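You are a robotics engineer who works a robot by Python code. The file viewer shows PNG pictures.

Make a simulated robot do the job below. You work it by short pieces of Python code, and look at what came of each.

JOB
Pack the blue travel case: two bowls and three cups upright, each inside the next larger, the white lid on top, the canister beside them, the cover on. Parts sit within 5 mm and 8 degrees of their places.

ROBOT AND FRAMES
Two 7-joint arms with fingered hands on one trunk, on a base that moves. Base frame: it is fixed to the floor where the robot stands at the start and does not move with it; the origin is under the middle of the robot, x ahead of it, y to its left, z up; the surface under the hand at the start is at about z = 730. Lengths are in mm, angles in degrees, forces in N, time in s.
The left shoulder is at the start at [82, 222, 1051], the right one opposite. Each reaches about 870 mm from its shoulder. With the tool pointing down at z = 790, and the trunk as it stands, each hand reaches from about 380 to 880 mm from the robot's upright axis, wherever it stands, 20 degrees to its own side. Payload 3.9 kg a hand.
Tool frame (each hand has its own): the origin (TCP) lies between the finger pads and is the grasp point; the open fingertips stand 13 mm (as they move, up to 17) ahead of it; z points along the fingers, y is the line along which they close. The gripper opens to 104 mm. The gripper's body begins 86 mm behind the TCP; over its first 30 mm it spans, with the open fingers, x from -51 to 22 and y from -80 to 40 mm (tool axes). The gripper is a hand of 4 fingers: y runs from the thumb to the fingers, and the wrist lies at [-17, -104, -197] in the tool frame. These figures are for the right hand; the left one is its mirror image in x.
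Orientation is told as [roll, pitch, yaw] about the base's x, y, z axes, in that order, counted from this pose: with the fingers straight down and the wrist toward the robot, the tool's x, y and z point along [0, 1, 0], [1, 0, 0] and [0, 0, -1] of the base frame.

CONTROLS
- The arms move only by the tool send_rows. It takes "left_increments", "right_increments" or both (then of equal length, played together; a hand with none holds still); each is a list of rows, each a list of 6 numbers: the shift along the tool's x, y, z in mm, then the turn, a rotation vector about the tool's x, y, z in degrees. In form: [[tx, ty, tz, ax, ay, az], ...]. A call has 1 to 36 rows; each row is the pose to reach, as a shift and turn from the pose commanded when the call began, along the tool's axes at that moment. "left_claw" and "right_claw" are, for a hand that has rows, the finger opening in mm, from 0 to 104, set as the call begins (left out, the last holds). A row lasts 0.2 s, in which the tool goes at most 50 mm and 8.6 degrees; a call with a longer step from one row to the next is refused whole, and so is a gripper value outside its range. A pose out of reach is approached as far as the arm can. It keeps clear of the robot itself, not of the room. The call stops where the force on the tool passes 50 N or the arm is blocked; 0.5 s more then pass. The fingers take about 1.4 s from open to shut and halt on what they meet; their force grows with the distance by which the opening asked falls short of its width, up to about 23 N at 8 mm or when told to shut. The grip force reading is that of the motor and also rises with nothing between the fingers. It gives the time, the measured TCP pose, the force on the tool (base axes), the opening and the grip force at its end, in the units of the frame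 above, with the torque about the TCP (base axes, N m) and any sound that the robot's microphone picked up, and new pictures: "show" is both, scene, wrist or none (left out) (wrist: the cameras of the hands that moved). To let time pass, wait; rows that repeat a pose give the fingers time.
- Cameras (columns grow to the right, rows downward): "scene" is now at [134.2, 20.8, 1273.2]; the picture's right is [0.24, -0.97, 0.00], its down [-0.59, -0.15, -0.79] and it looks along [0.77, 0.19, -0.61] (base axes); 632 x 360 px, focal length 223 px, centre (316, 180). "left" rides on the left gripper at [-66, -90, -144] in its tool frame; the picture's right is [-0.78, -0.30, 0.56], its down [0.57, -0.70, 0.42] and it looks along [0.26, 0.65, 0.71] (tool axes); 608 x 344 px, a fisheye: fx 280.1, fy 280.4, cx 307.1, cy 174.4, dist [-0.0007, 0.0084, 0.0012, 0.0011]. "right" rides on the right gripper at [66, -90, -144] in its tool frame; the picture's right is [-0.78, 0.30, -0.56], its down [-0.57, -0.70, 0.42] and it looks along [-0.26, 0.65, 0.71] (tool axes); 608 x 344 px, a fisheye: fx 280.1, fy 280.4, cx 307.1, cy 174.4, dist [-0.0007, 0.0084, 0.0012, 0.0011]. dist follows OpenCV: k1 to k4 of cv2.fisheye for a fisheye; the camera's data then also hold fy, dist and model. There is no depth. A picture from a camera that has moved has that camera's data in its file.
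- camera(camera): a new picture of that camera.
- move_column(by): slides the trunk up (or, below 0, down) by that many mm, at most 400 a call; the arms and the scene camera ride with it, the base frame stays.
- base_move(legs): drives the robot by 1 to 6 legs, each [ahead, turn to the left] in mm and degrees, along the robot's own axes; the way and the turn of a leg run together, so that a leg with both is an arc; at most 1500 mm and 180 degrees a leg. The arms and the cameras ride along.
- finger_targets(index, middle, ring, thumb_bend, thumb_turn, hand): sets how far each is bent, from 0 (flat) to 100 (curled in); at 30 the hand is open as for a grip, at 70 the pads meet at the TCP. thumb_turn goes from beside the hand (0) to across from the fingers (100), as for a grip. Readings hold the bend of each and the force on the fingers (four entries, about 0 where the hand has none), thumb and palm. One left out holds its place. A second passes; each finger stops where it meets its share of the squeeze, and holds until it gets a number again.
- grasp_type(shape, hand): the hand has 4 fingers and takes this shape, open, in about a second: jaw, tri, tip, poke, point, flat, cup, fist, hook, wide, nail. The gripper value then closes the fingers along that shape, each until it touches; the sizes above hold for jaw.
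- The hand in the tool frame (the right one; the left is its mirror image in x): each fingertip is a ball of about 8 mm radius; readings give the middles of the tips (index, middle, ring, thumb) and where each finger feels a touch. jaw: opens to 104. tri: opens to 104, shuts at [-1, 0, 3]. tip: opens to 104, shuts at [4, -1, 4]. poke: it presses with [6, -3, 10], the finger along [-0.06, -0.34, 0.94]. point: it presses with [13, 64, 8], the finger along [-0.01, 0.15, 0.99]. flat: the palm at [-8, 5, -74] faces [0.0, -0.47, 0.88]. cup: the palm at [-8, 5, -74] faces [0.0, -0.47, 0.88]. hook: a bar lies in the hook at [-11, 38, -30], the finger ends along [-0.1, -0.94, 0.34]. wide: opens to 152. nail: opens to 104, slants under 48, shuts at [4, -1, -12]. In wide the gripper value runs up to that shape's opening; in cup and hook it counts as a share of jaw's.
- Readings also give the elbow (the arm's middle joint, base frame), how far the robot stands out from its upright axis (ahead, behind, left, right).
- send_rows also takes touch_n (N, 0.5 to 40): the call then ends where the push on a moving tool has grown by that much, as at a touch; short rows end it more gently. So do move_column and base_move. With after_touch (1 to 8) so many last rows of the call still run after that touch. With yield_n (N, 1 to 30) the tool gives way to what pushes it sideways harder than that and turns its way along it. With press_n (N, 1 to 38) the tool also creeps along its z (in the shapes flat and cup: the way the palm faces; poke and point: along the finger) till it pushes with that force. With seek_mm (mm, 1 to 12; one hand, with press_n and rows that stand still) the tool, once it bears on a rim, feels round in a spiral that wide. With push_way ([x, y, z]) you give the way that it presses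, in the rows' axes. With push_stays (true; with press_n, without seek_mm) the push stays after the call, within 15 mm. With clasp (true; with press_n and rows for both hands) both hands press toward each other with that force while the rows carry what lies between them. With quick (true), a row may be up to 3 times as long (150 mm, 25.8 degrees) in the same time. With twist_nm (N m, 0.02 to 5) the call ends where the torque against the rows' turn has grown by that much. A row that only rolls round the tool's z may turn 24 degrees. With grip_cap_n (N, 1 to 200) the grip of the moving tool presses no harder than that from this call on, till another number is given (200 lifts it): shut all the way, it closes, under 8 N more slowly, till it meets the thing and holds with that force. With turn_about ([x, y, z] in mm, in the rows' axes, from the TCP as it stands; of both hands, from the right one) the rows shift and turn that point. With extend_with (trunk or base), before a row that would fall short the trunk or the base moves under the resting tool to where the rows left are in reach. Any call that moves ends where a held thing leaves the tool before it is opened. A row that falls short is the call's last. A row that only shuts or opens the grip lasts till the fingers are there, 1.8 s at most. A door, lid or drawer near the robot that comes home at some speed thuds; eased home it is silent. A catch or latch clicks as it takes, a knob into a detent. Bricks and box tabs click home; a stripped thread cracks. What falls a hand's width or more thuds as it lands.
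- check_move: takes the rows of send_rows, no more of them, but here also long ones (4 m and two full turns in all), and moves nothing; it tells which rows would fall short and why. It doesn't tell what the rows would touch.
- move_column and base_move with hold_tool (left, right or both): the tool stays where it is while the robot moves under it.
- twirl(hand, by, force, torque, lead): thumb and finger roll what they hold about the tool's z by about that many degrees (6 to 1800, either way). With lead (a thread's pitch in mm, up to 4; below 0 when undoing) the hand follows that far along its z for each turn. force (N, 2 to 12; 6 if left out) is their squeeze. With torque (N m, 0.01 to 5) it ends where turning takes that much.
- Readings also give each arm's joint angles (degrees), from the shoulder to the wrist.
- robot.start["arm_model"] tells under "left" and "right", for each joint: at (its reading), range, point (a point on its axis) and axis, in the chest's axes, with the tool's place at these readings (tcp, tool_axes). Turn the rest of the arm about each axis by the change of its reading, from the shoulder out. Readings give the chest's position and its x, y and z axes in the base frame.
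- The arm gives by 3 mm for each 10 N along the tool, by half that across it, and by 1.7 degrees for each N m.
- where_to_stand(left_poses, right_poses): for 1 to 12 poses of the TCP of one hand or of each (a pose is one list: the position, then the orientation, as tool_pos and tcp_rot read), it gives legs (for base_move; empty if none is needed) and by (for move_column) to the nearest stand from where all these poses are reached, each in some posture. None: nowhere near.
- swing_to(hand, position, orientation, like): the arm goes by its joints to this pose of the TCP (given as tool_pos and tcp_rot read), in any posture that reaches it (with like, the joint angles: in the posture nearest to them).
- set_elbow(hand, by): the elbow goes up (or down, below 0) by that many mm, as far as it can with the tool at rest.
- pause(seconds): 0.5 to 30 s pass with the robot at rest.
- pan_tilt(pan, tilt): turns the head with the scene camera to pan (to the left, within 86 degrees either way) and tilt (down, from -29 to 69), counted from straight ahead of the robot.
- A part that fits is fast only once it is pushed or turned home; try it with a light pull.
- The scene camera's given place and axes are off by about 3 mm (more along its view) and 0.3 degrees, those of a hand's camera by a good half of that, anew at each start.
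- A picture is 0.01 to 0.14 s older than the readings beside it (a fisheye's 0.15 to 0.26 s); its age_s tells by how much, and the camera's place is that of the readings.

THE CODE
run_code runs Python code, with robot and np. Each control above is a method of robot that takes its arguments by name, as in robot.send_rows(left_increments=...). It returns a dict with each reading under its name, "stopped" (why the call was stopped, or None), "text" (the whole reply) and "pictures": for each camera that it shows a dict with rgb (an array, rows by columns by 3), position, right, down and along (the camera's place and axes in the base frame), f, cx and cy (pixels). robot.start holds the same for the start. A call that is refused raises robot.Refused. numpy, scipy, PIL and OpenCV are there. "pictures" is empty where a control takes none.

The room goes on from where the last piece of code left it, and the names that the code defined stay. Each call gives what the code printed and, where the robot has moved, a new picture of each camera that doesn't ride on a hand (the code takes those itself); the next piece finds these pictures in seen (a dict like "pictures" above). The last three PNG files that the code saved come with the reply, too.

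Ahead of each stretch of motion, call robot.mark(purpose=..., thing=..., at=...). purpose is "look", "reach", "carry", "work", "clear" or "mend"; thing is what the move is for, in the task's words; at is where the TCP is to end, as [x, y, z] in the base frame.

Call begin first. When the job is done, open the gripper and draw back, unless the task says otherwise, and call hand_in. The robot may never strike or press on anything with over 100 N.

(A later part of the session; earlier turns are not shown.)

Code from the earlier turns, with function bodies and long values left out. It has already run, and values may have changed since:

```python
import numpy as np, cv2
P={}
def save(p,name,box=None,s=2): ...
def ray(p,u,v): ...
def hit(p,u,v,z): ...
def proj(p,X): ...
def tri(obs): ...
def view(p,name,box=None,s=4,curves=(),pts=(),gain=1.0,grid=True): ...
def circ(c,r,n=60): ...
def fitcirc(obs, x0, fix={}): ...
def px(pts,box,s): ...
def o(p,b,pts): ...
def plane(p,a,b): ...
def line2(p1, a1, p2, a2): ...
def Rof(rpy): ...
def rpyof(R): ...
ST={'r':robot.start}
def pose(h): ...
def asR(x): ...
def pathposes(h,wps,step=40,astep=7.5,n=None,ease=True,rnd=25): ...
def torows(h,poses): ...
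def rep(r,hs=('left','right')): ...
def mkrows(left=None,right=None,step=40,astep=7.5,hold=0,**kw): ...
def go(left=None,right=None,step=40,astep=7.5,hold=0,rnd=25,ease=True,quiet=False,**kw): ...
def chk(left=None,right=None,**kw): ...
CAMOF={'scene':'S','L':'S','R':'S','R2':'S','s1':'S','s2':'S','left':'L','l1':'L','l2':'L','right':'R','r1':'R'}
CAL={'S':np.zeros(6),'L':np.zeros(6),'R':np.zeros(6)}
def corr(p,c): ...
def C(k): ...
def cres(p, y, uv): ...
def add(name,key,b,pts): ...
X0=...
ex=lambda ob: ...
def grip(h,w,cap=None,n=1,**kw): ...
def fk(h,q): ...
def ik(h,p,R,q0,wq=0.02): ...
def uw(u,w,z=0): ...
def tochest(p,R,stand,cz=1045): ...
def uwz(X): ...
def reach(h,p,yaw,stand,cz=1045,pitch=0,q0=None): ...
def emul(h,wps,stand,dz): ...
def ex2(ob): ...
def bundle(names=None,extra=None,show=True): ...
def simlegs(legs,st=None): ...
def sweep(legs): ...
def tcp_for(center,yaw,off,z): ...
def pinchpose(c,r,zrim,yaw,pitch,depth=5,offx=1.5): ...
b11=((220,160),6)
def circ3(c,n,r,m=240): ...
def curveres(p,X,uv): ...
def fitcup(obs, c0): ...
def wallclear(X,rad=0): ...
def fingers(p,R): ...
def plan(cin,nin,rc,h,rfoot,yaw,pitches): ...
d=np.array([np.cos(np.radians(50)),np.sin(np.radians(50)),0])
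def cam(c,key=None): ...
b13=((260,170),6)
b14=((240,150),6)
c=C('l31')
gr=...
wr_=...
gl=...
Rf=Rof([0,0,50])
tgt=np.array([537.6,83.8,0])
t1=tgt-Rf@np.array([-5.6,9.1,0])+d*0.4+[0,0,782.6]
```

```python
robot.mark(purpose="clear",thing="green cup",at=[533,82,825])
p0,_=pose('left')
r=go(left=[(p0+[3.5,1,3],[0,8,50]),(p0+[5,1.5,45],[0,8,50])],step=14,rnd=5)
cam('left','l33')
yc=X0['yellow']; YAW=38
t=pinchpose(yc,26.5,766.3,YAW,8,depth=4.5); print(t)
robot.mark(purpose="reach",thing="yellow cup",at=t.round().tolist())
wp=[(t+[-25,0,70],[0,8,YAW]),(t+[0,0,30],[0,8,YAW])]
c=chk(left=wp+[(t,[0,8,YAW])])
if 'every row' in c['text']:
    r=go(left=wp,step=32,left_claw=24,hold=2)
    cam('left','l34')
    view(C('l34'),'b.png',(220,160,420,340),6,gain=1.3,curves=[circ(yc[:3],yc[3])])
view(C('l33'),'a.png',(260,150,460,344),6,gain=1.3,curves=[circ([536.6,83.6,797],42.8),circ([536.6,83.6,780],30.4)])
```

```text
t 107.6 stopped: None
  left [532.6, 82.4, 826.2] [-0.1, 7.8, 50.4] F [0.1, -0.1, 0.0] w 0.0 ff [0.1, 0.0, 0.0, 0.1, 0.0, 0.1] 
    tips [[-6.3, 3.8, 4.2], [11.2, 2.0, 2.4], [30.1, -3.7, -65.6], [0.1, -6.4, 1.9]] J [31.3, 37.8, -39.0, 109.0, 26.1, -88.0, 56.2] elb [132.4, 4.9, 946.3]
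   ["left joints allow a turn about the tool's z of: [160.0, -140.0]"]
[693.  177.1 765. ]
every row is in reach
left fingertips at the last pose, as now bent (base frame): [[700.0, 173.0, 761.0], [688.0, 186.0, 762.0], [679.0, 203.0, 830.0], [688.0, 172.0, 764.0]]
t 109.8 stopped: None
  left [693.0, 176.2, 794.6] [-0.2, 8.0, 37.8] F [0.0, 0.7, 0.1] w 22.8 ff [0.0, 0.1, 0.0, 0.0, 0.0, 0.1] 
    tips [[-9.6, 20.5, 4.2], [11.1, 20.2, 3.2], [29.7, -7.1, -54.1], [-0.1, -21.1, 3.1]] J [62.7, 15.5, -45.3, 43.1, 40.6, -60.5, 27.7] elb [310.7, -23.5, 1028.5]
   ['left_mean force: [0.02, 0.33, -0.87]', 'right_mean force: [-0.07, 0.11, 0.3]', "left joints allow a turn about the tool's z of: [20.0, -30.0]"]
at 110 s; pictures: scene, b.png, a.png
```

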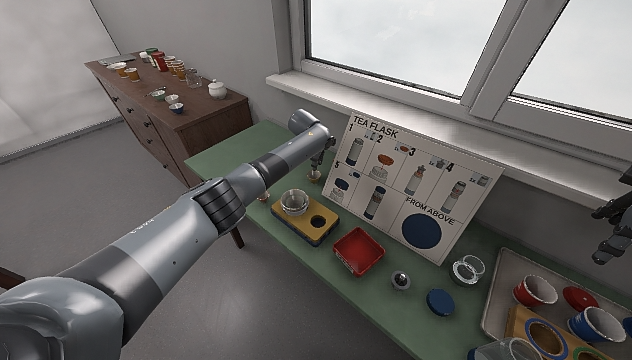

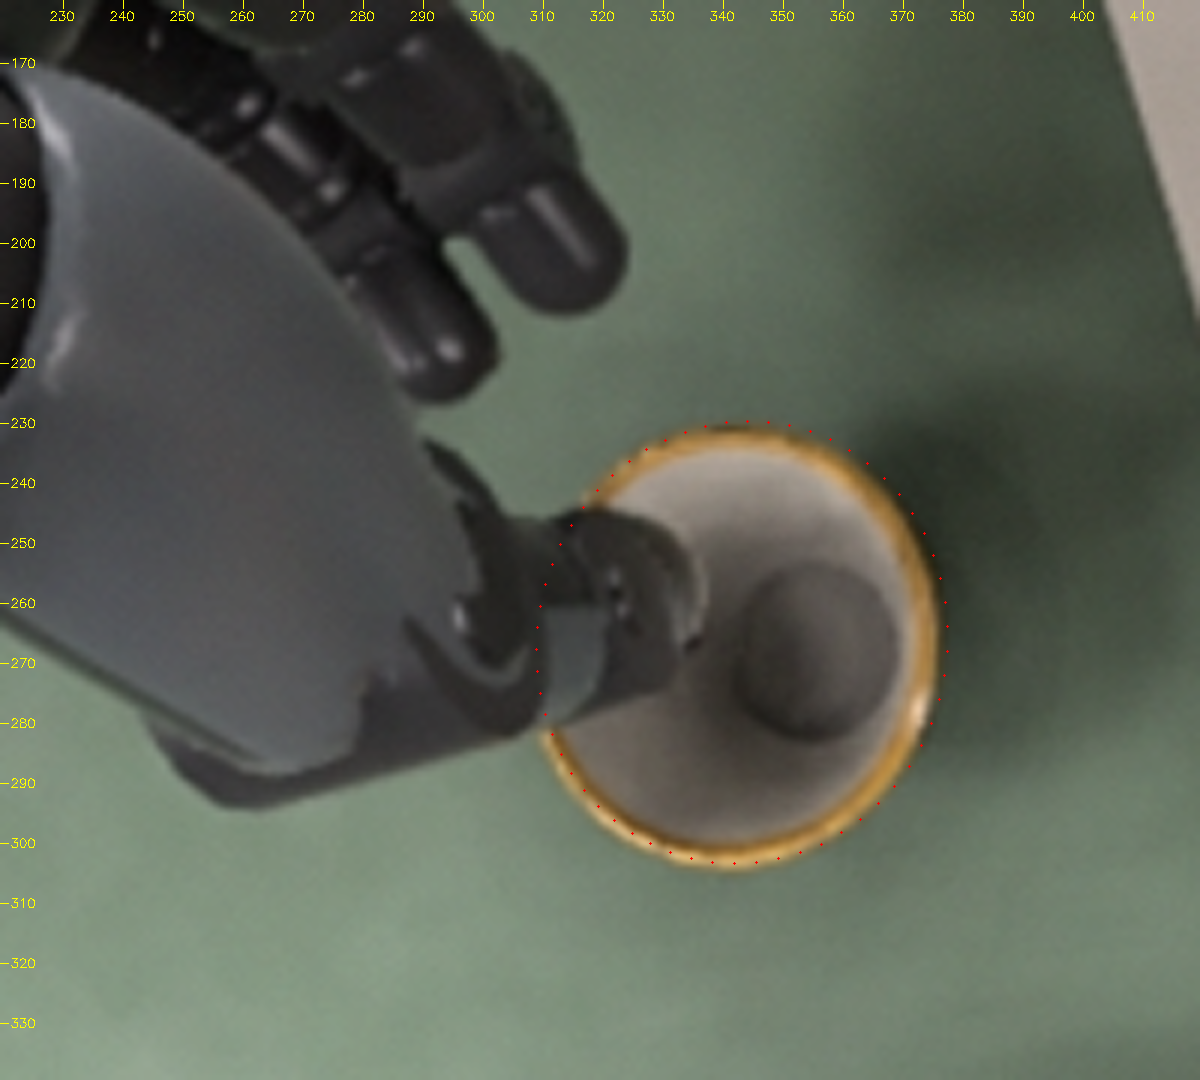

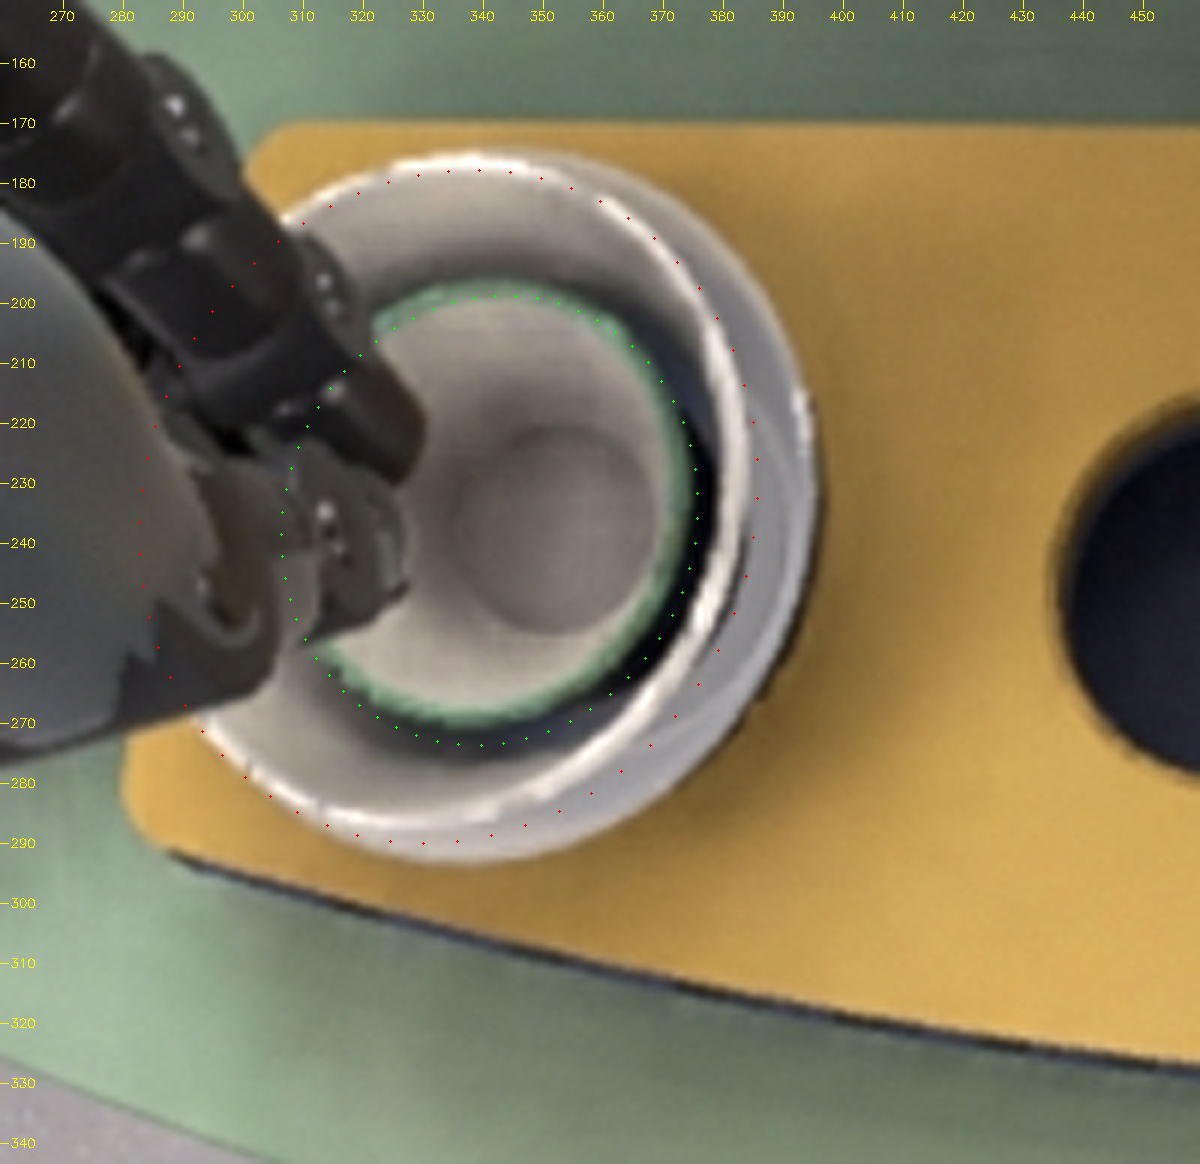

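```python
r=go(left=[(t+[0,0,-0.5],[0,8,YAW])],step=12,hold=1)
r=grip('left',0,7)
ff=r['left_finger forces']
if ff[4]>2:
    robot.mark(purpose="carry",thing="yellow cup",at=[553,96,799])
    p0=pose('left')[0]
    r=go(left=[(p0+[-3,-3,25],[0,8,YAW])],step=10,hold=1)
    cam('left','l35')
    view(C('l35'),'a.png',(220,160,420,340),6,gain=1.3)
b15=((260,150),6); c=C('l33')
for n_,uv,z in [('green',[(375,318),(430,286),(500,279),(580,297),(645,350),(685,430),(695,510),(678,595),(630,670),(560,716),(480,730),(400,718),(335,682)],780),
                ('white',[(290,210),(380,163),(470,151),(560,172),(650,228),(715,315),(746,420),(745,530),(712,645),(640,745),(540,808),(430,830),(330,820),(240,775)],797),
                ('glass',[(560,152),(660,190),(740,262),(795,365),(816,470),(805,580),(765,690),(680,790),(580,848),(470,866),(380,855)],790.6)]:
    print(n_,fitcirc([(c,px(uv,*b15))],[537,83,z,40],fix={2:z}))
```

```text
t 111.1 stopped: None
  left [694.7, 177.3, 764.4] [0.3, 8.1, 37.9] F [1.1, 0.5, 0.3] w 22.8 ff [0.1, 0.0, 0.0, 0.0, 0.0, 0.0] 
    tips [[-9.6, 20.5, 4.2], [11.1, 20.2, 3.2], [29.7, -7.1, -54.1], [-0.1, -21.1, 3.1]] J [63.6, 12.1, -46.8, 35.0, 41.2, -55.5, 25.9] elb [326.6, -33.2, 1026.0]
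   ["left joints allow a turn about the tool's z of: [10.0, -20.0]"]
t 112.6 stopped: None
  left [694.6, 177.5, 764.3] [0.3, 8.1, 37.9] F [0.1, 0.4, -0.5] w 0.0 ff [1.7, 2.5, 0.0, 0.1, 4.4, 0.0] 
    tips [[-7.7, 7.6, 3.5], [10.6, 5.9, 4.7], [29.9, -7.3, -55.9], [0.3, -8.7, 2.1]] J [63.5, 12.1, -46.8, 35.0, 41.2, -55.5, 25.9] elb [326.6, -33.2, 1026.0]
   ['left_mean force: [-0.09, 0.07, -0.1]', 'left_touch: [[-5.6, 2.2, 3.2], [10.4, 0.2, 2.8], -, [0.4, -1.2, 4.8]]', 'right_mean force: [-0.07, -0.2, -0.4]', "left joints allow a turn about the tool's z of: [10.0, -20.0]"]
   grip 4.8 bend [70.0, 71.0, 95.0, 70.0, 100.0]
t 113.8 stopped: None
  left [691.6, 172.7, 789.4] [-0.1, 8.1, 38.2] F [0.1, 0.5, -0.1] w 0.0 ff [2.1, 2.8, 0.0, 0.1, 4.9, 0.0] 
    tips [[-7.7, 7.6, 3.5], [11.2, 4.9, 3.9], [30.2, -4.5, -61.5], [1.1, -7.4, 3.3]] J [61.4, 15.7, -44.9, 44.6, 39.1, -60.8, 28.8] elb [310.3, -18.9, 1019.2]
   ['left_touch: [[-7.3, 1.2, 3.5], [9.1, 0.4, 4.2], -, [2.3, -1.2, 2.7]]', "left joints allow a turn about the tool's z of: [20.0, -30.0]"]
green (array([538.1,  85.1, 780. ,  31.1]), np.float64(0.5712747839253133))
white (array([537.6,  85.6, 797. ,  43.6]), np.float64(0.4549226262308148))
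glass (array([537.8,  82.2, 790.6,  46.7]), np.float64(0.4317873062280361))
at 114 s; pictures: scene, a.png
```

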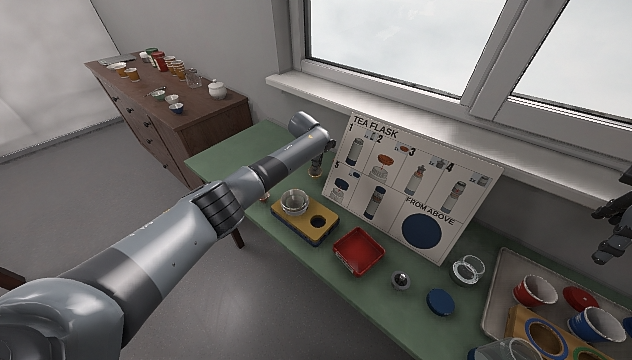

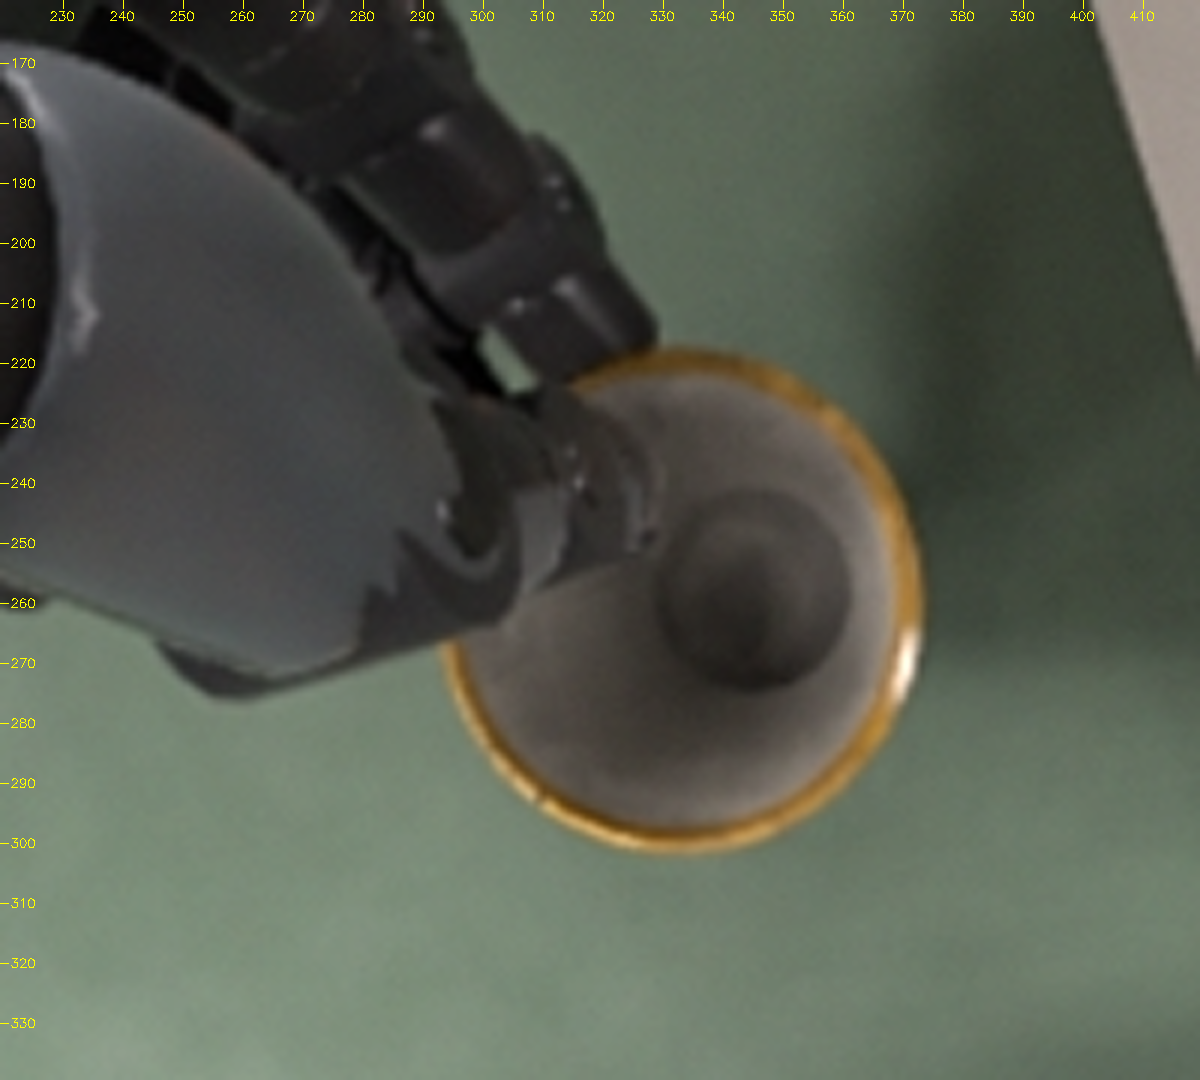

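```python
def TC(k):
    p=dict(P[k]); sgn=1 if CAMOF[k]=='L' else -1
    p['position']=np.array([-66.3*sgn,-90,-143.8]); p['right']=np.array([-0.7753,-0.297*sgn,0.5573*sgn]); p['down']=np.array([0.5735*sgn,-0.701,0.424]); p['along']=np.array([0.2646*sgn,0.6483,0.714])
    return corr(p,CAL[CAMOF[k]])
def WC(k,h,pz=None):
    p=TC(k); p0,R=pz if pz is not None else pose(h)
    p['position']=p0+R@p['position']
    for a in ('right','down','along'): p[a]=R@p[a]
    return p
yr=px([(572,385),(630,355),(690,346),(770,362),(845,415),(900,500),(924,600),(910,690),(865,775),(785,835),(690,856),(600,840),(515,790),(460,715),(440,645)],*b11)
yf=px([(665,545),(700,503),(755,488),(820,515),(851,585),(830,655),(760,692),(690,668),(657,605)],*b11)
print('floor r',fitcirc([(C('l34'),px([(740,620),(770,578),(815,562),(875,590),(899,650),(875,715),(810,744),(755,720),(733,670)],*b11))],[673,163,734,12],fix={0:673,1:164}))
cc,cn=fitcup([(WC('l35','left'),26.8,0,yr),(WC('l35','left'),12.2,32,yf)],[673,160,785])
p0,Rh=pose('left'); cin=Rh.T@(cc-p0); nin=Rh.T@cn; print(cin,nin.round(2).tolist())
BC=np.array([537.6,84.8]); ZR=797; ZF=749
def fingers(p,R,ys=(6.5,5)):
    out=[]
    for b in ([-7.5,ys[0],3.5],[11,ys[1],3.7]):
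        for s in np.linspace(0,24,9): out.append(p+R@(np.array(b)+s*np.array([0,.66,-.75])))
    return np.array(out)
def coneclear(X,c,z0,r0,z1,r1):
    rr=np.linalg.norm(X[:,:2]-c,axis=1); z=X[:,2]; m=z<z1
    return ((r0+(r1-r0)*(z[m]-z0)/(z1-z0)-rr[m])*0.92).min() if m.any() else 99
def plan2(cin,nin,rc,h,rfoot,yaw,pitches,host,ss):
    d=np.array([np.cos(np.radians(yaw)),np.sin(np.radians(yaw)),0])
    for pit in pitches:
        R=Rof([0,pit,yaw]); n=R@nin
        body=np.vstack([circ3(R@cin-n*h*f,n,rc+(rfoot-rc)*f,60) for f in np.linspace(0,1,12)]); foot=body[-60:]
        for s in ss:
            for z in np.arange(810,785,-0.5):
                p=np.r_[BC,z]+d*s-R[:,0]*cin[0]
                a=coneclear(body+p,BC,*host); f=fingers(p,R); b=wallclear(f,8.3).min()
                rr=np.linalg.norm(f[:,:2]-BC,axis=1); b2=(np.hypot(rr-host[3]-1,f[:,2]-host[2])-8).min()
                fl=(foot+p)[:,2].min()-host[0]
                if min(a,b,b2,fl)<0: break
            piv=foot[foot[:,2].argmin()]+p; ctr=piv[:2]+d[:2]*rfoot
            print(f'pitch {pit} tilt {np.degrees(np.arccos(n[2])):.0f} s {s}: z {z} cup {a:.1f} finger {b:.1f} {b2:.1f} drop {fl:.1f} ends {(ctr-BC)@d[:2]:.1f} tcp {p}')
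plan2(cin,nin,26.5,35.3,13.5,YAW,(12,8,4),(752,16,781,28),(16,18,20,22))
```

```text
floor r (array([673. , 164. , 737.6,  12. ]), np.float64(0.4415630766483113))
rim centre [675.6 155.7 785.7] tilt 9.9 toward -121 rms 0.49
[ -3.5 -22.4   6.9] [-0.06, -0.3, -0.95]
pitch 12 tilt 6 s 16: z 799.0 cup 0.8 finger -0.2 6.0 drop 8.3 ends -1.6 tcp [548.1  97.4 799. ]
pitch 12 tilt 6 s 18: z 800.5 cup 3.2 finger -0.2 7.1 drop 9.8 ends 0.4 tcp [549.6  98.6 800.5]
pitch 12 tilt 6 s 20: z 802.0 cup 5.4 finger -0.2 8.4 drop 11.3 ends 2.4 tcp [551.2  99.9 802. ]
pitch 12 tilt 6 s 22: z 803.5 cup 5.6 finger -0.1 9.8 drop 12.8 ends 4.4 tcp [552.8 101.1 803.5]
pitch 8 tilt 10 s 16: z 798.0 cup -0.1 finger 0.0 5.2 drop 5.2 ends -0.1 tcp [548.1  97.4 798. ]
pitch 8 tilt 10 s 18: z 799.5 cup 2.7 finger -0.1 6.3 drop 6.7 ends 1.9 tcp [549.6  98.6 799.5]
pitch 8 tilt 10 s 20: z 801.0 cup 4.1 finger -0.3 7.7 drop 8.2 ends 3.9 tcp [551.2  99.9 801. ]
pitch 8 tilt 10 s 22: z 803.0 cup 3.4 finger -0.1 9.6 drop 10.2 ends 5.9 tcp [552.8 101.1 803. ]
pitch 4 tilt 14 s 16: z 798.0 cup -0.8 finger 1.1 5.5 drop 3.2 ends 2.3 tcp [548.1  97.4 798. ]
pitch 4 tilt 14 s 18: z 798.5 cup 1.9 finger -0.0 5.6 drop 3.7 ends 4.3 tcp [549.6  98.6 798.5]
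pitch 4 tilt 14 s 20: z 800.0 cup 1.7 finger -0.3 7.0 drop 5.2 ends 6.3 tcp [551.2  99.9 800. ]
pitch 4 tilt 14 s 22: z 802.0 cup 0.8 finger -0.3 9.0 drop 7.2 ends 8.3 tcp [552.8 101.1 802. ]
at 114 s; pictures: none, as the robot has not moved
```

```python
d=np.array([np.cos(np.radians(YAW)),np.sin(np.radians(YAW)),0]); R_=Rof([0,7,YAW])
t=np.r_[BC,0]+d*16.5+R_[:,0]*2.7; print(t)
wp=[([675,170,850],[0,8,YAW]),(t+[8,5,858],[0,7,YAW]),(t+[0,0,826],[0,7,YAW])]
r=go(left=wp,step=28,rnd=15,hold=1)
cam('left','l36'); p0,Rh=pose('left')
view(WC('l36','left'),'a.png',(240,160,440,344),6,gain=1.3,curves=[circ([*BC,ZR],42.8),circ([*BC,780],30.4),circ3(p0+Rh@cin,Rh@nin,26.8,60)])
```

```text
[548.9  97.1   0. ]
t 116.2 stopped: None
  left [547.8, 99.2, 826.4] [0.1, 6.9, 38.0] F [0.0, 0.9, 0.0] w 0.0 ff [3.0, 3.7, 0.0, 0.1, 6.5, 0.0] 
    tips [[-7.7, 7.6, 3.5], [11.2, 4.9, 3.9], [30.0, -3.5, -63.7], [1.1, -7.4, 3.3]] J [33.6, 39.4, -38.5, 105.1, 32.4, -80.4, 42.9] elb [137.5, 12.1, 956.3]
   ['left_touch: [[-6.9, 1.2, 3.8], [10.0, -0.2, 4.3], -, [2.0, -1.3, 3.0]]', "left joints allow a turn about the tool's z of: [130.0, -60.0]"]
at 116 s; pictures: scene, a.png
```

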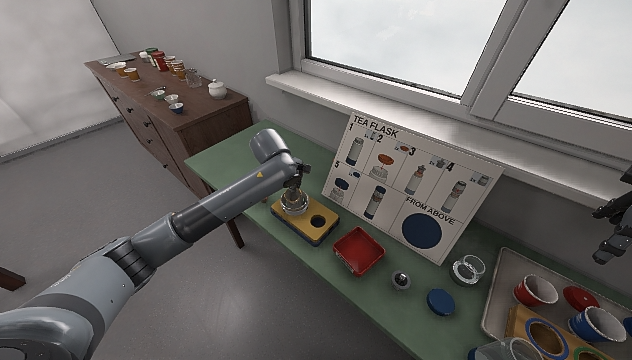

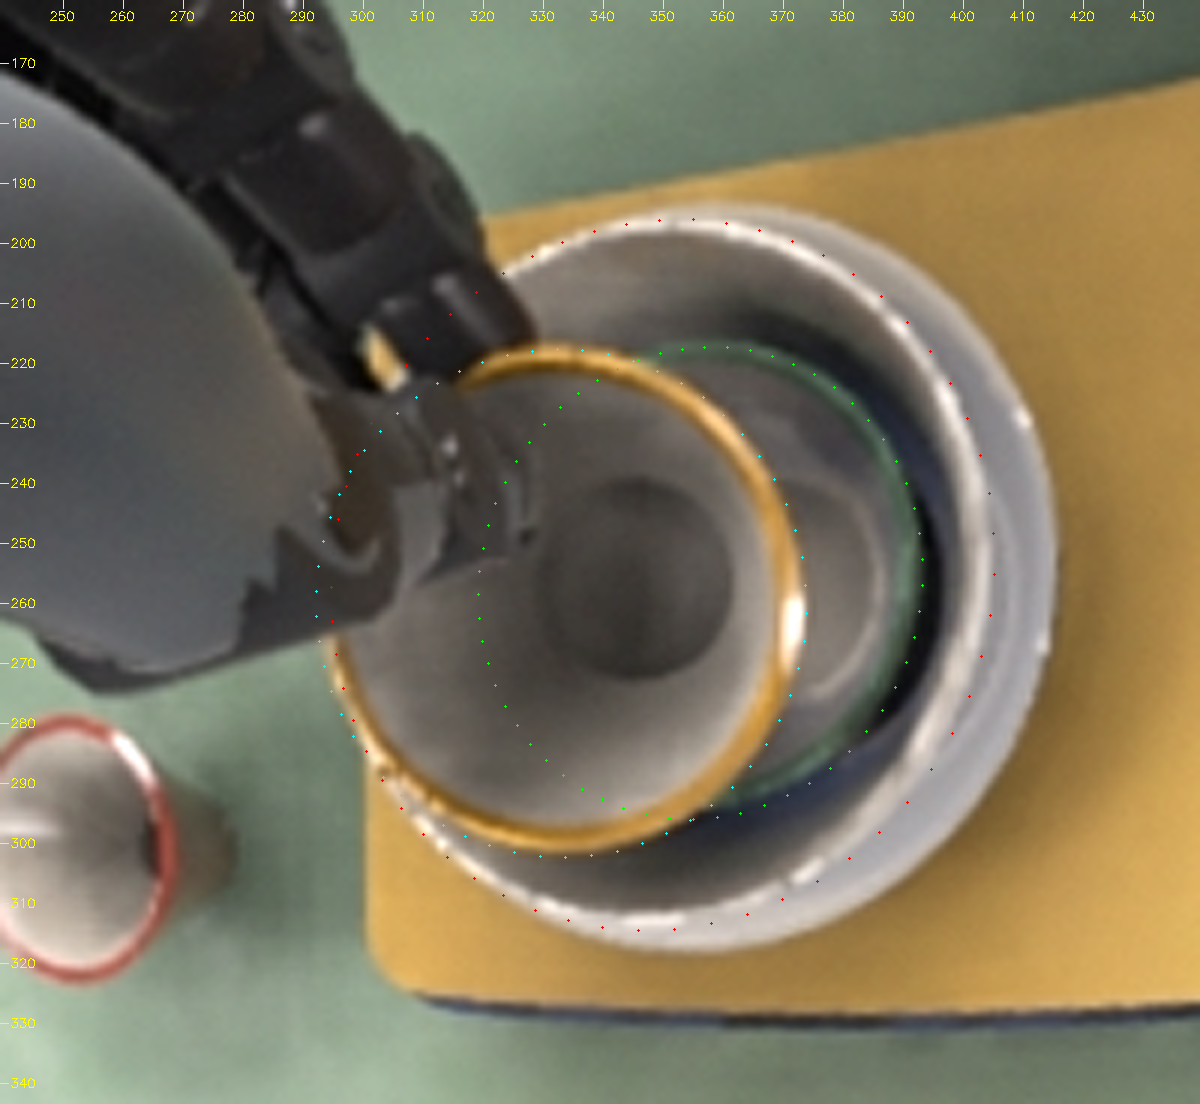

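```python
r=go(left=[(t+[0,0,808],[0,7,YAW])],step=12,quiet=True)
r=go(left=[(t+[0,0,798.5],[0,7,YAW])],step=2.5,touch_n=1.8,ease=False)
cam('left','l37')
view(WC('l37','left'),'a.png',(240,160,440,344),6,gain=1.3,curves=[circ([*BC,ZR],42.8),circ([*BC,780],30.4)])
print(r['left_bend'])
```

```text
t 118.7 stopped: stopped in row 4 (left hand): the force on the tool changed by as much as was asked; the commanded pose now lies on the row's line, as far along as the tool got
  left [547.5, 96.2, 800.0] [0.1, 7.0, 38.0] F [0.0, -1.1, 0.1] w 0.0 ff [2.9, 4.9, 0.1, 0.0, 7.0, 0.0] 
    tips [[-7.7, 7.6, 3.5], [11.2, 4.9, 3.9], [30.0, -3.5, -63.7], [1.1, -7.4, 3.3]] J [32.1, 38.3, -40.1, 103.0, 30.2, -77.4, 43.1] elb [134.8, 8.3, 947.8]
   ['left_touch: [[-7.6, 2.5, 3.4], [9.2, -1.5, 4.0], -, [2.1, -0.5, 2.8]]', "left joints allow a turn about the tool's z of: [120.0, -70.0]", "stopped in row 4 (left hand): the force on the tool changed by as much as was asked; the commanded pose now lies on the row's line, as far along as the tool got"]
[70.0, 71.0, 100.0, 70.0, 100.0]
at 119 s; pictures: scene, a.png
```

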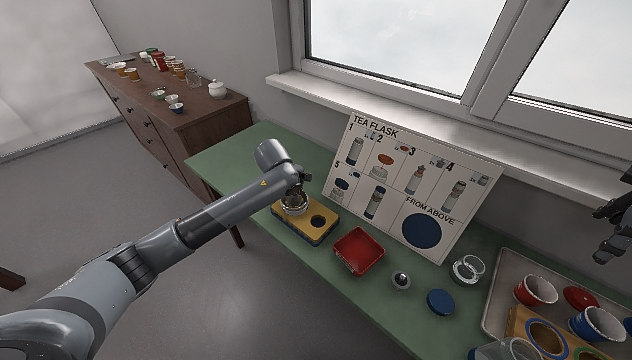

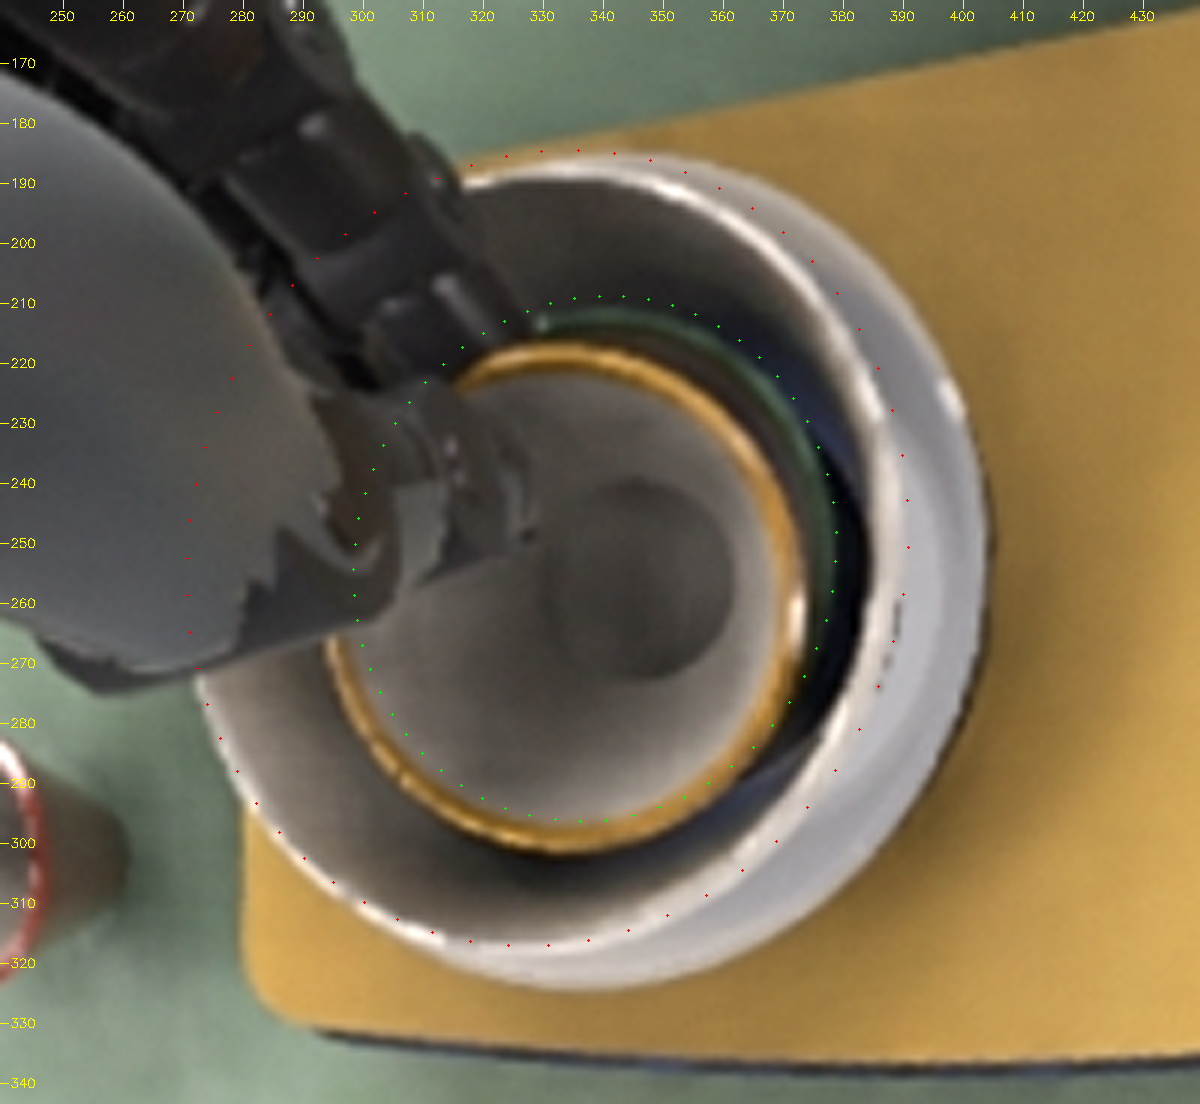

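```python
robot.mark(purpose="clear",thing="yellow cup",at=[549,97,835])
r=robot.finger_targets(index=68.5,middle=70,thumb_bend=62,hand='left'); ST['r']=r; rep(r,['left'])
p0,_=pose('left')
r=go(left=[(p0+d*1+[0,0,6],[0,7,YAW]),(p0+d*2+[0,0,36],[0,7,YAW])],step=8,rnd=0,hold=1)
cam('left','l38')
view(WC('l38','left'),'a.png',(260,170,460,344),6,gain=1.3,curves=[circ([*BC,ZR],42.8),circ([*BC,780],30.4),circ([*BC,786.5],26.8)])
```

```text
t 119.9 stopped: None
  left [547.7, 96.7, 799.9] [0.1, 7.0, 38.0] F [0.6, 1.1, -0.4] w 14.7 ff [0.0, 0.8, 0.0, 0.0, 0.0, 0.0] 
    tips [[-8.5, 9.9, 4.5], [11.2, 2.9, 3.3], [30.0, -3.5, -63.7], [2.3, -17.8, 3.3]] J [32.1, 38.3, -40.1, 102.9, 30.2, -77.4, 43.1] elb [134.8, 8.3, 947.8]
   ['left_mean force: [-0.27, -0.05, 0.61]', 'left_touch: [-, [8.3, -3.4, 4.2], -, -]', 'right_mean force: [0.04, -0.22, 0.02]']
t 121.4 stopped: None
  left [550.3, 97.3, 835.6] [0.1, 6.9, 38.0] F [0.2, -0.2, -0.6] w 15.6 ff [0.0, 0.0, 0.1, 0.1, 0.0, 0.1] 
    tips [[-8.5, 9.9, 4.5], [10.5, 7.4, 3.7], [30.0, -3.5, -63.7], [2.9, -19.2, 3.6]] J [34.4, 39.0, -37.8, 105.4, 32.8, -81.9, 42.9] elb [143.3, 12.9, 957.0]
   ["left joints allow a turn about the tool's z of: [130.0, -60.0]"]
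at 121 s; pictures: scene, a.png
```

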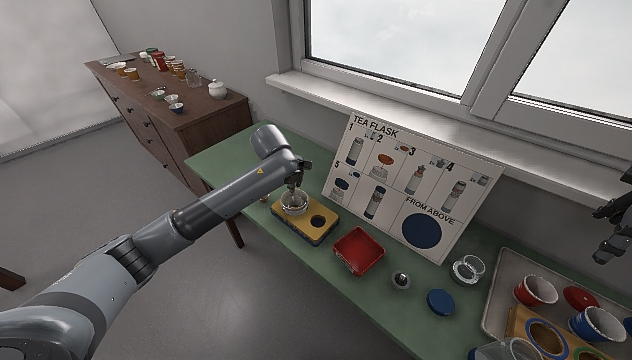

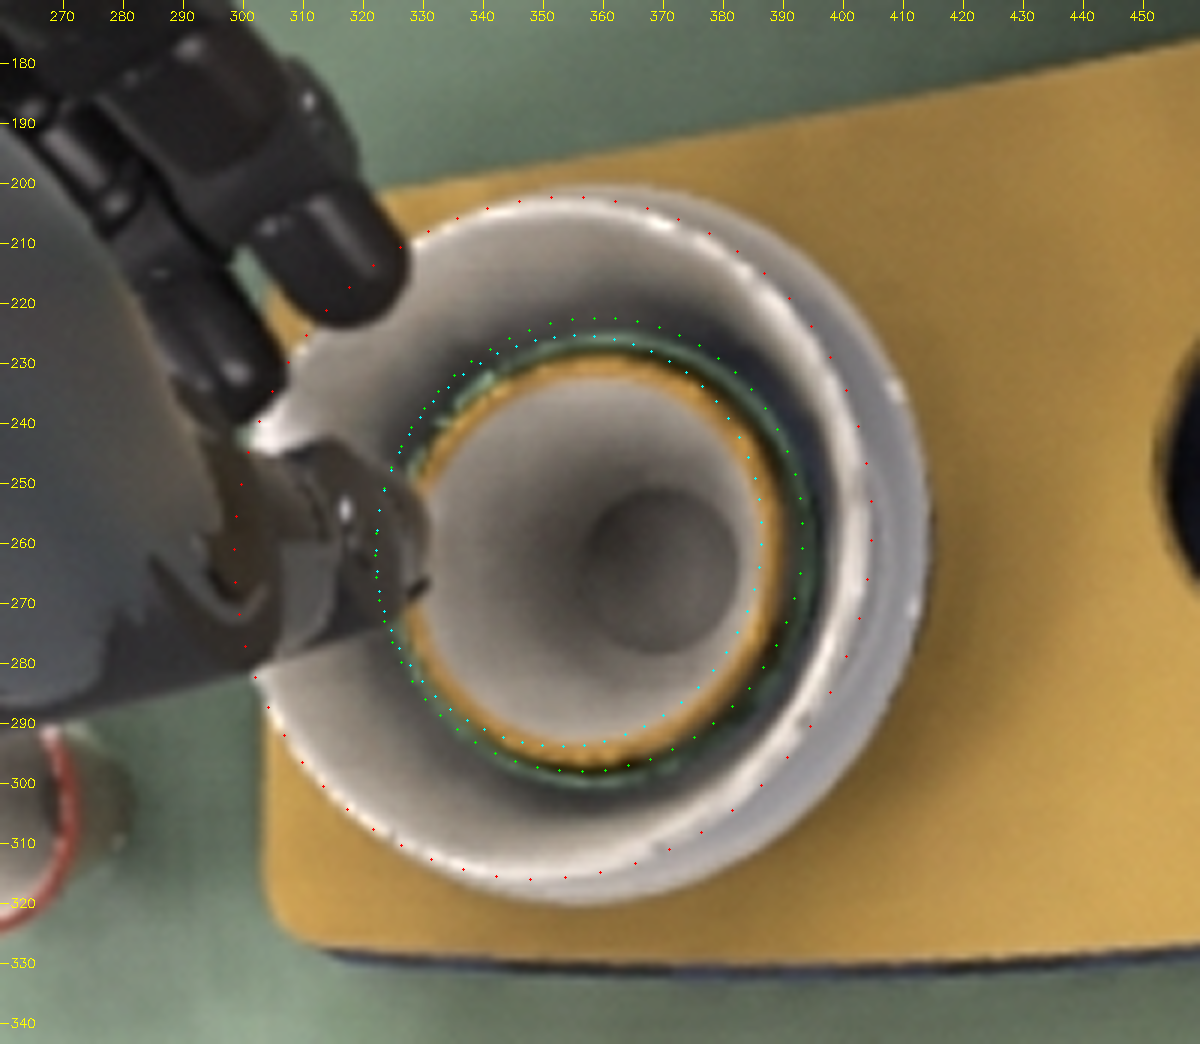

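```python
c=WC('l38','left')
NEST={}
for n_,uv,z,r_ in [('yellow',[(420,480),(455,415),(520,367),(600,351),(680,372),(750,440),(783,530),(775,630),(730,712),(660,755),(580,767),(500,745),(440,695),(408,625)],786,26.8),
                ('yfloor',[(590,560),(610,510),(662,487),(718,512),(740,570),(718,630),(660,655),(607,625)],756,12),
                ('green',[(480,377),(540,340),(620,328),(700,355),(770,420),(810,510),(812,600),(680,768),(590,789),(500,770)],780,30.4),
                ('white',[(420,236),(490,203),(570,194),(670,212),(770,275),(835,365),(868,470),(868,590),(835,700),(770,795),(670,862),(540,882),(430,862),(330,795),(265,700)],797,42.8),
                ('glass',[(600,182),(700,198),(800,258),(880,355),(922,470),(927,590),(895,710),(820,815),(710,885),(580,908),(470,890)],790.6,46.5)]:
    a=fitcirc([(c,px(uv,*b13))],[537,83,z,r_],fix={2:z})[0]; b=fitcirc([(c,px(uv,*b13))],[537,83,z,r_],fix={3:r_})[0]; NEST[n_]=a; print(n_,a,b)
rc=X0['red']; YAW=45
t=pinchpose(rc,23.2,765.2,YAW,7,depth=4.5); print(t)
robot.mark(purpose="reach",thing="red cup",at=t.round().tolist())
wp=[(t+[8,-15,68],[0,7,YAW]),(t+[0,0,30],[0,7,YAW])]
c=chk(left=wp+[(t,[0,7,YAW])])
if 'every row' in c['text']:
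    r=go(left=wp,step=30,left_claw=21,hold=1)
    cam('left','l39')
    view(WC('l39','left'),'b.png',(220,160,420,340),6,gain=1.3,curves=[circ(rc[:3],rc[3])])
```

```text
yellow [535.5  81.2 786.   26.9] [535.5  81.  786.5  26.8]
yfloor [535.6  80.8 756.   11.9] [535.7  81.6 753.5  12. ]
green [535.7  83.2 780.   30.6] [535.7  82.6 781.5  30.4]
white [537.3  84.5 797.   43.2] [537.3  83.7 798.7  42.8]
glass [537.   82.5 790.6  46.6] [537.   82.4 791.   46.5]
[488.6 203.3 763.9]
every row is in reach
left fingertips at the last pose, as now bent (base frame): [[501.0, 204.0, 759.0], [486.0, 217.0, 759.0], [470.0, 228.0, 828.0], [473.0, 192.0, 764.0]]
t 123.0 stopped: None
  left [488.9, 204.3, 793.6] [-0.5, 7.5, 44.7] F [0.4, -0.7, 0.1] w 20.9 ff [0.0, 0.0, 0.0, 0.1, 0.1, 0.1] 
    tips [[-8.0, 18.6, 4.5], [10.7, 17.6, 3.5], [29.6, -7.1, -54.3], [0.5, -18.8, 2.9]] J [29.3, 44.4, -31.0, 94.8, 36.6, -72.1, 35.6] elb [101.5, 19.4, 958.5]
   ["left joints allow a turn about the tool's z of: [100.0, -90.0]"]
at 123 s; pictures: scene, b.png
```

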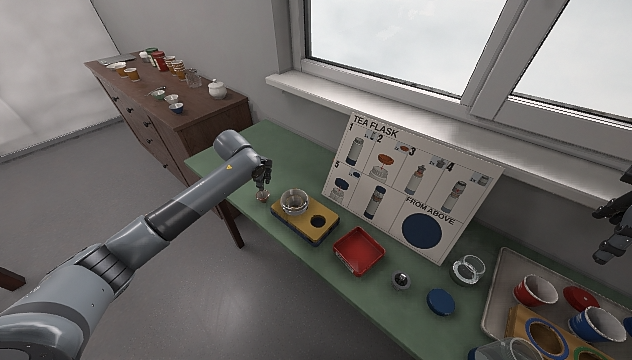

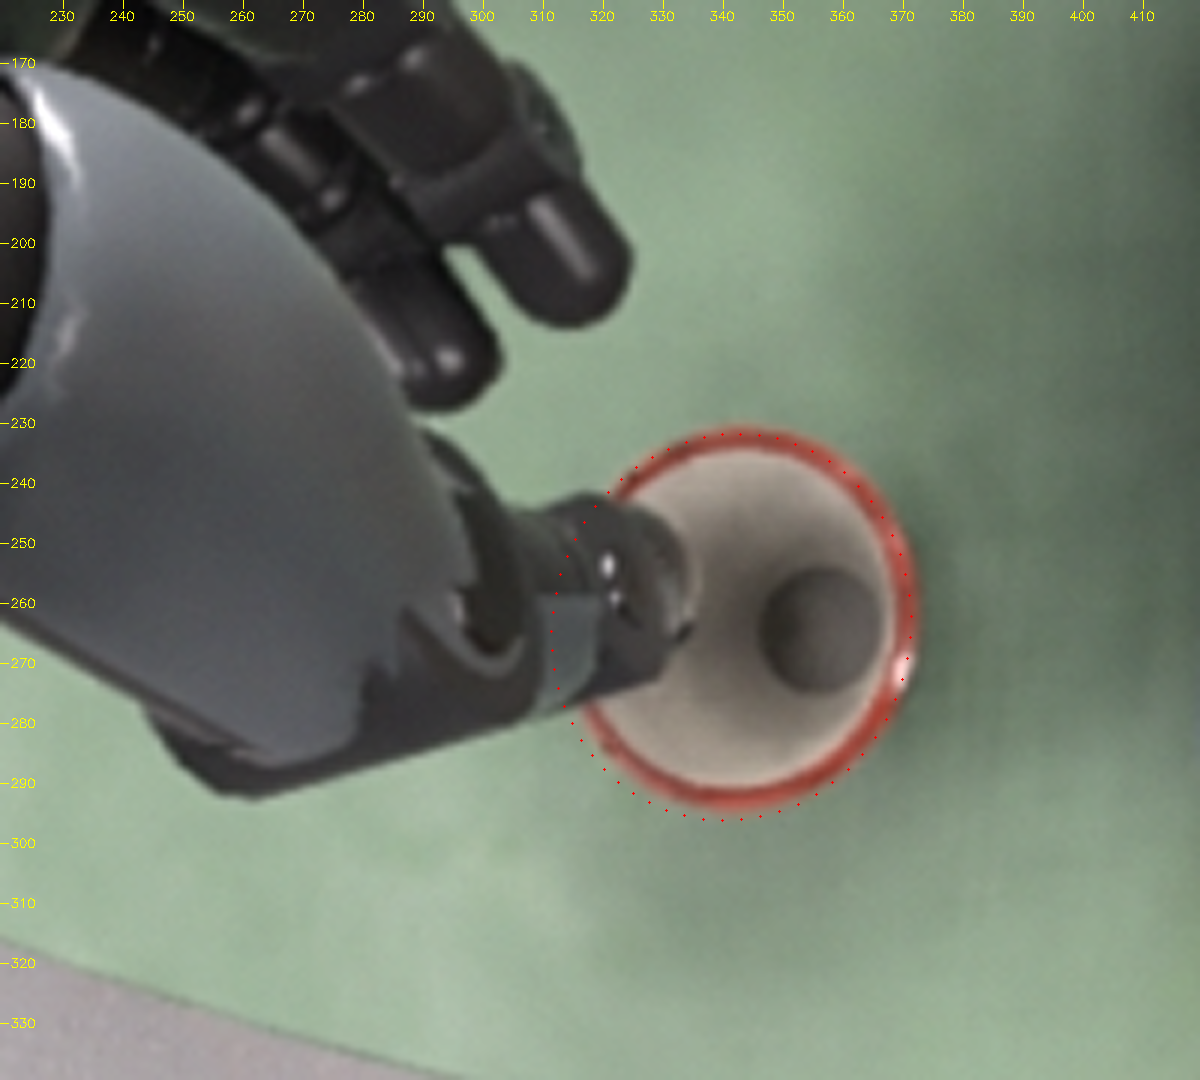

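```python
c=WC('l39','left')
rc,e=fitcirc([(c,px([(615,488),(670,442),(740,424),(820,443),(885,505),(918,600),(905,695),(860,768),(790,806),(720,812),(645,785),(585,712)],*b11))],X0['red'],fix={2:765.2}); print(rc,e)
print(fitcirc([(c,px([(760,630),(778,585),(822,566),(866,587),(883,630),(862,677),(818,694),(776,673)],*b11))],[473,190,734,9],fix={0:rc[0],1:rc[1]}))
t=pinchpose(rc,23.1,765.2,YAW,7,depth=4.5); print(t)
r=go(left=[(t,[0,7,YAW])],step=12,hold=1)
r=grip('left',0,7)
if r['left_finger forces'][4]>2:
    robot.mark(purpose="carry",thing="red cup",at=[548,95,798])
    p0=pose('left')[0]
    r=go(left=[(p0+[0,0,25],[0,7,YAW])],step=10,hold=1)
    cam('left','l40')
    view(C('l40'),'a.png',(220,160,420,340),6,gain=1.3)
```

```text
[474.1 188.9 765.2  23. ] 0.5010294949568641
(array([474.1, 188.9, 736.4,   8.6]), np.float64(0.18475568853594987))
[489.7 202.3 763.9]
t 124.1 stopped: None
  left [489.6, 201.9, 764.4] [0.2, 7.1, 45.4] F [0.1, 0.2, -0.6] w 20.9 ff [0.1, 0.0, 0.0, 0.0, 0.1, 0.0] 
    tips [[-8.0, 18.6, 4.5], [10.7, 17.6, 3.5], [29.6, -7.1, -54.3], [0.5, -18.8, 2.9]] J [27.9, 42.7, -32.9, 92.3, 33.3, -68.8, 36.6] elb [104.5, 9.4, 951.9]
   ["left joints allow a turn about the tool's z of: [90.0, -120.0]"]
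t 125.6 stopped: None
  left [489.5, 202.0, 764.9] [0.1, 7.0, 45.3] F [-0.7, -0.9, 0.2] w 0.1 ff [2.5, 2.7, 0.0, 0.0, 5.3, 0.0] 
    tips [[-7.1, 8.4, 4.6], [11.4, 6.6, 4.4], [30.1, -7.2, -56.2], [0.2, -6.8, 3.3]] J [27.9, 42.8, -32.9, 92.4, 33.3, -68.8, 36.6] elb [104.5, 9.4, 951.9]
   ['left_mean force: [-0.09, -0.16, 0.33]', 'left_touch: [[-8.2, 1.5, 3.0], [10.6, -0.1, 3.2], -, [1.2, 0.4, 4.5]]', 'right_mean force: [0.2, 0.05, -0.01]', "left joints allow a turn about the tool's z of: [90.0, -120.0]"]
   grip 6.8 bend [70.0, 70.0, 96.0, 70.0, 100.0]
t 127.0 stopped: None
  left [489.0, 202.1, 788.8] [0.2, 6.9, 44.8] F [-0.5, 0.5, 0.1] w 0.1 ff [3.2, 2.9, 0.1, 0.1, 6.1, 0.1] 
    tips [[-7.0, 8.1, 2.8], [11.4, 6.6, 4.4], [29.6, -5.0, -63.7], [0.6, -6.2, 2.5]] J [29.2, 44.9, -32.4, 95.3, 35.6, -71.4, 37.0] elb [102.7, 18.7, 964.0]
   ['left_touch: [[-6.9, 3.6, 3.1], [9.5, 0.8, 3.0], -, [1.0, -1.0, 2.6]]', "left joints allow a turn about the tool's z of: [100.0, -120.0]"]
at 127 s; pictures: scene, a.png
```

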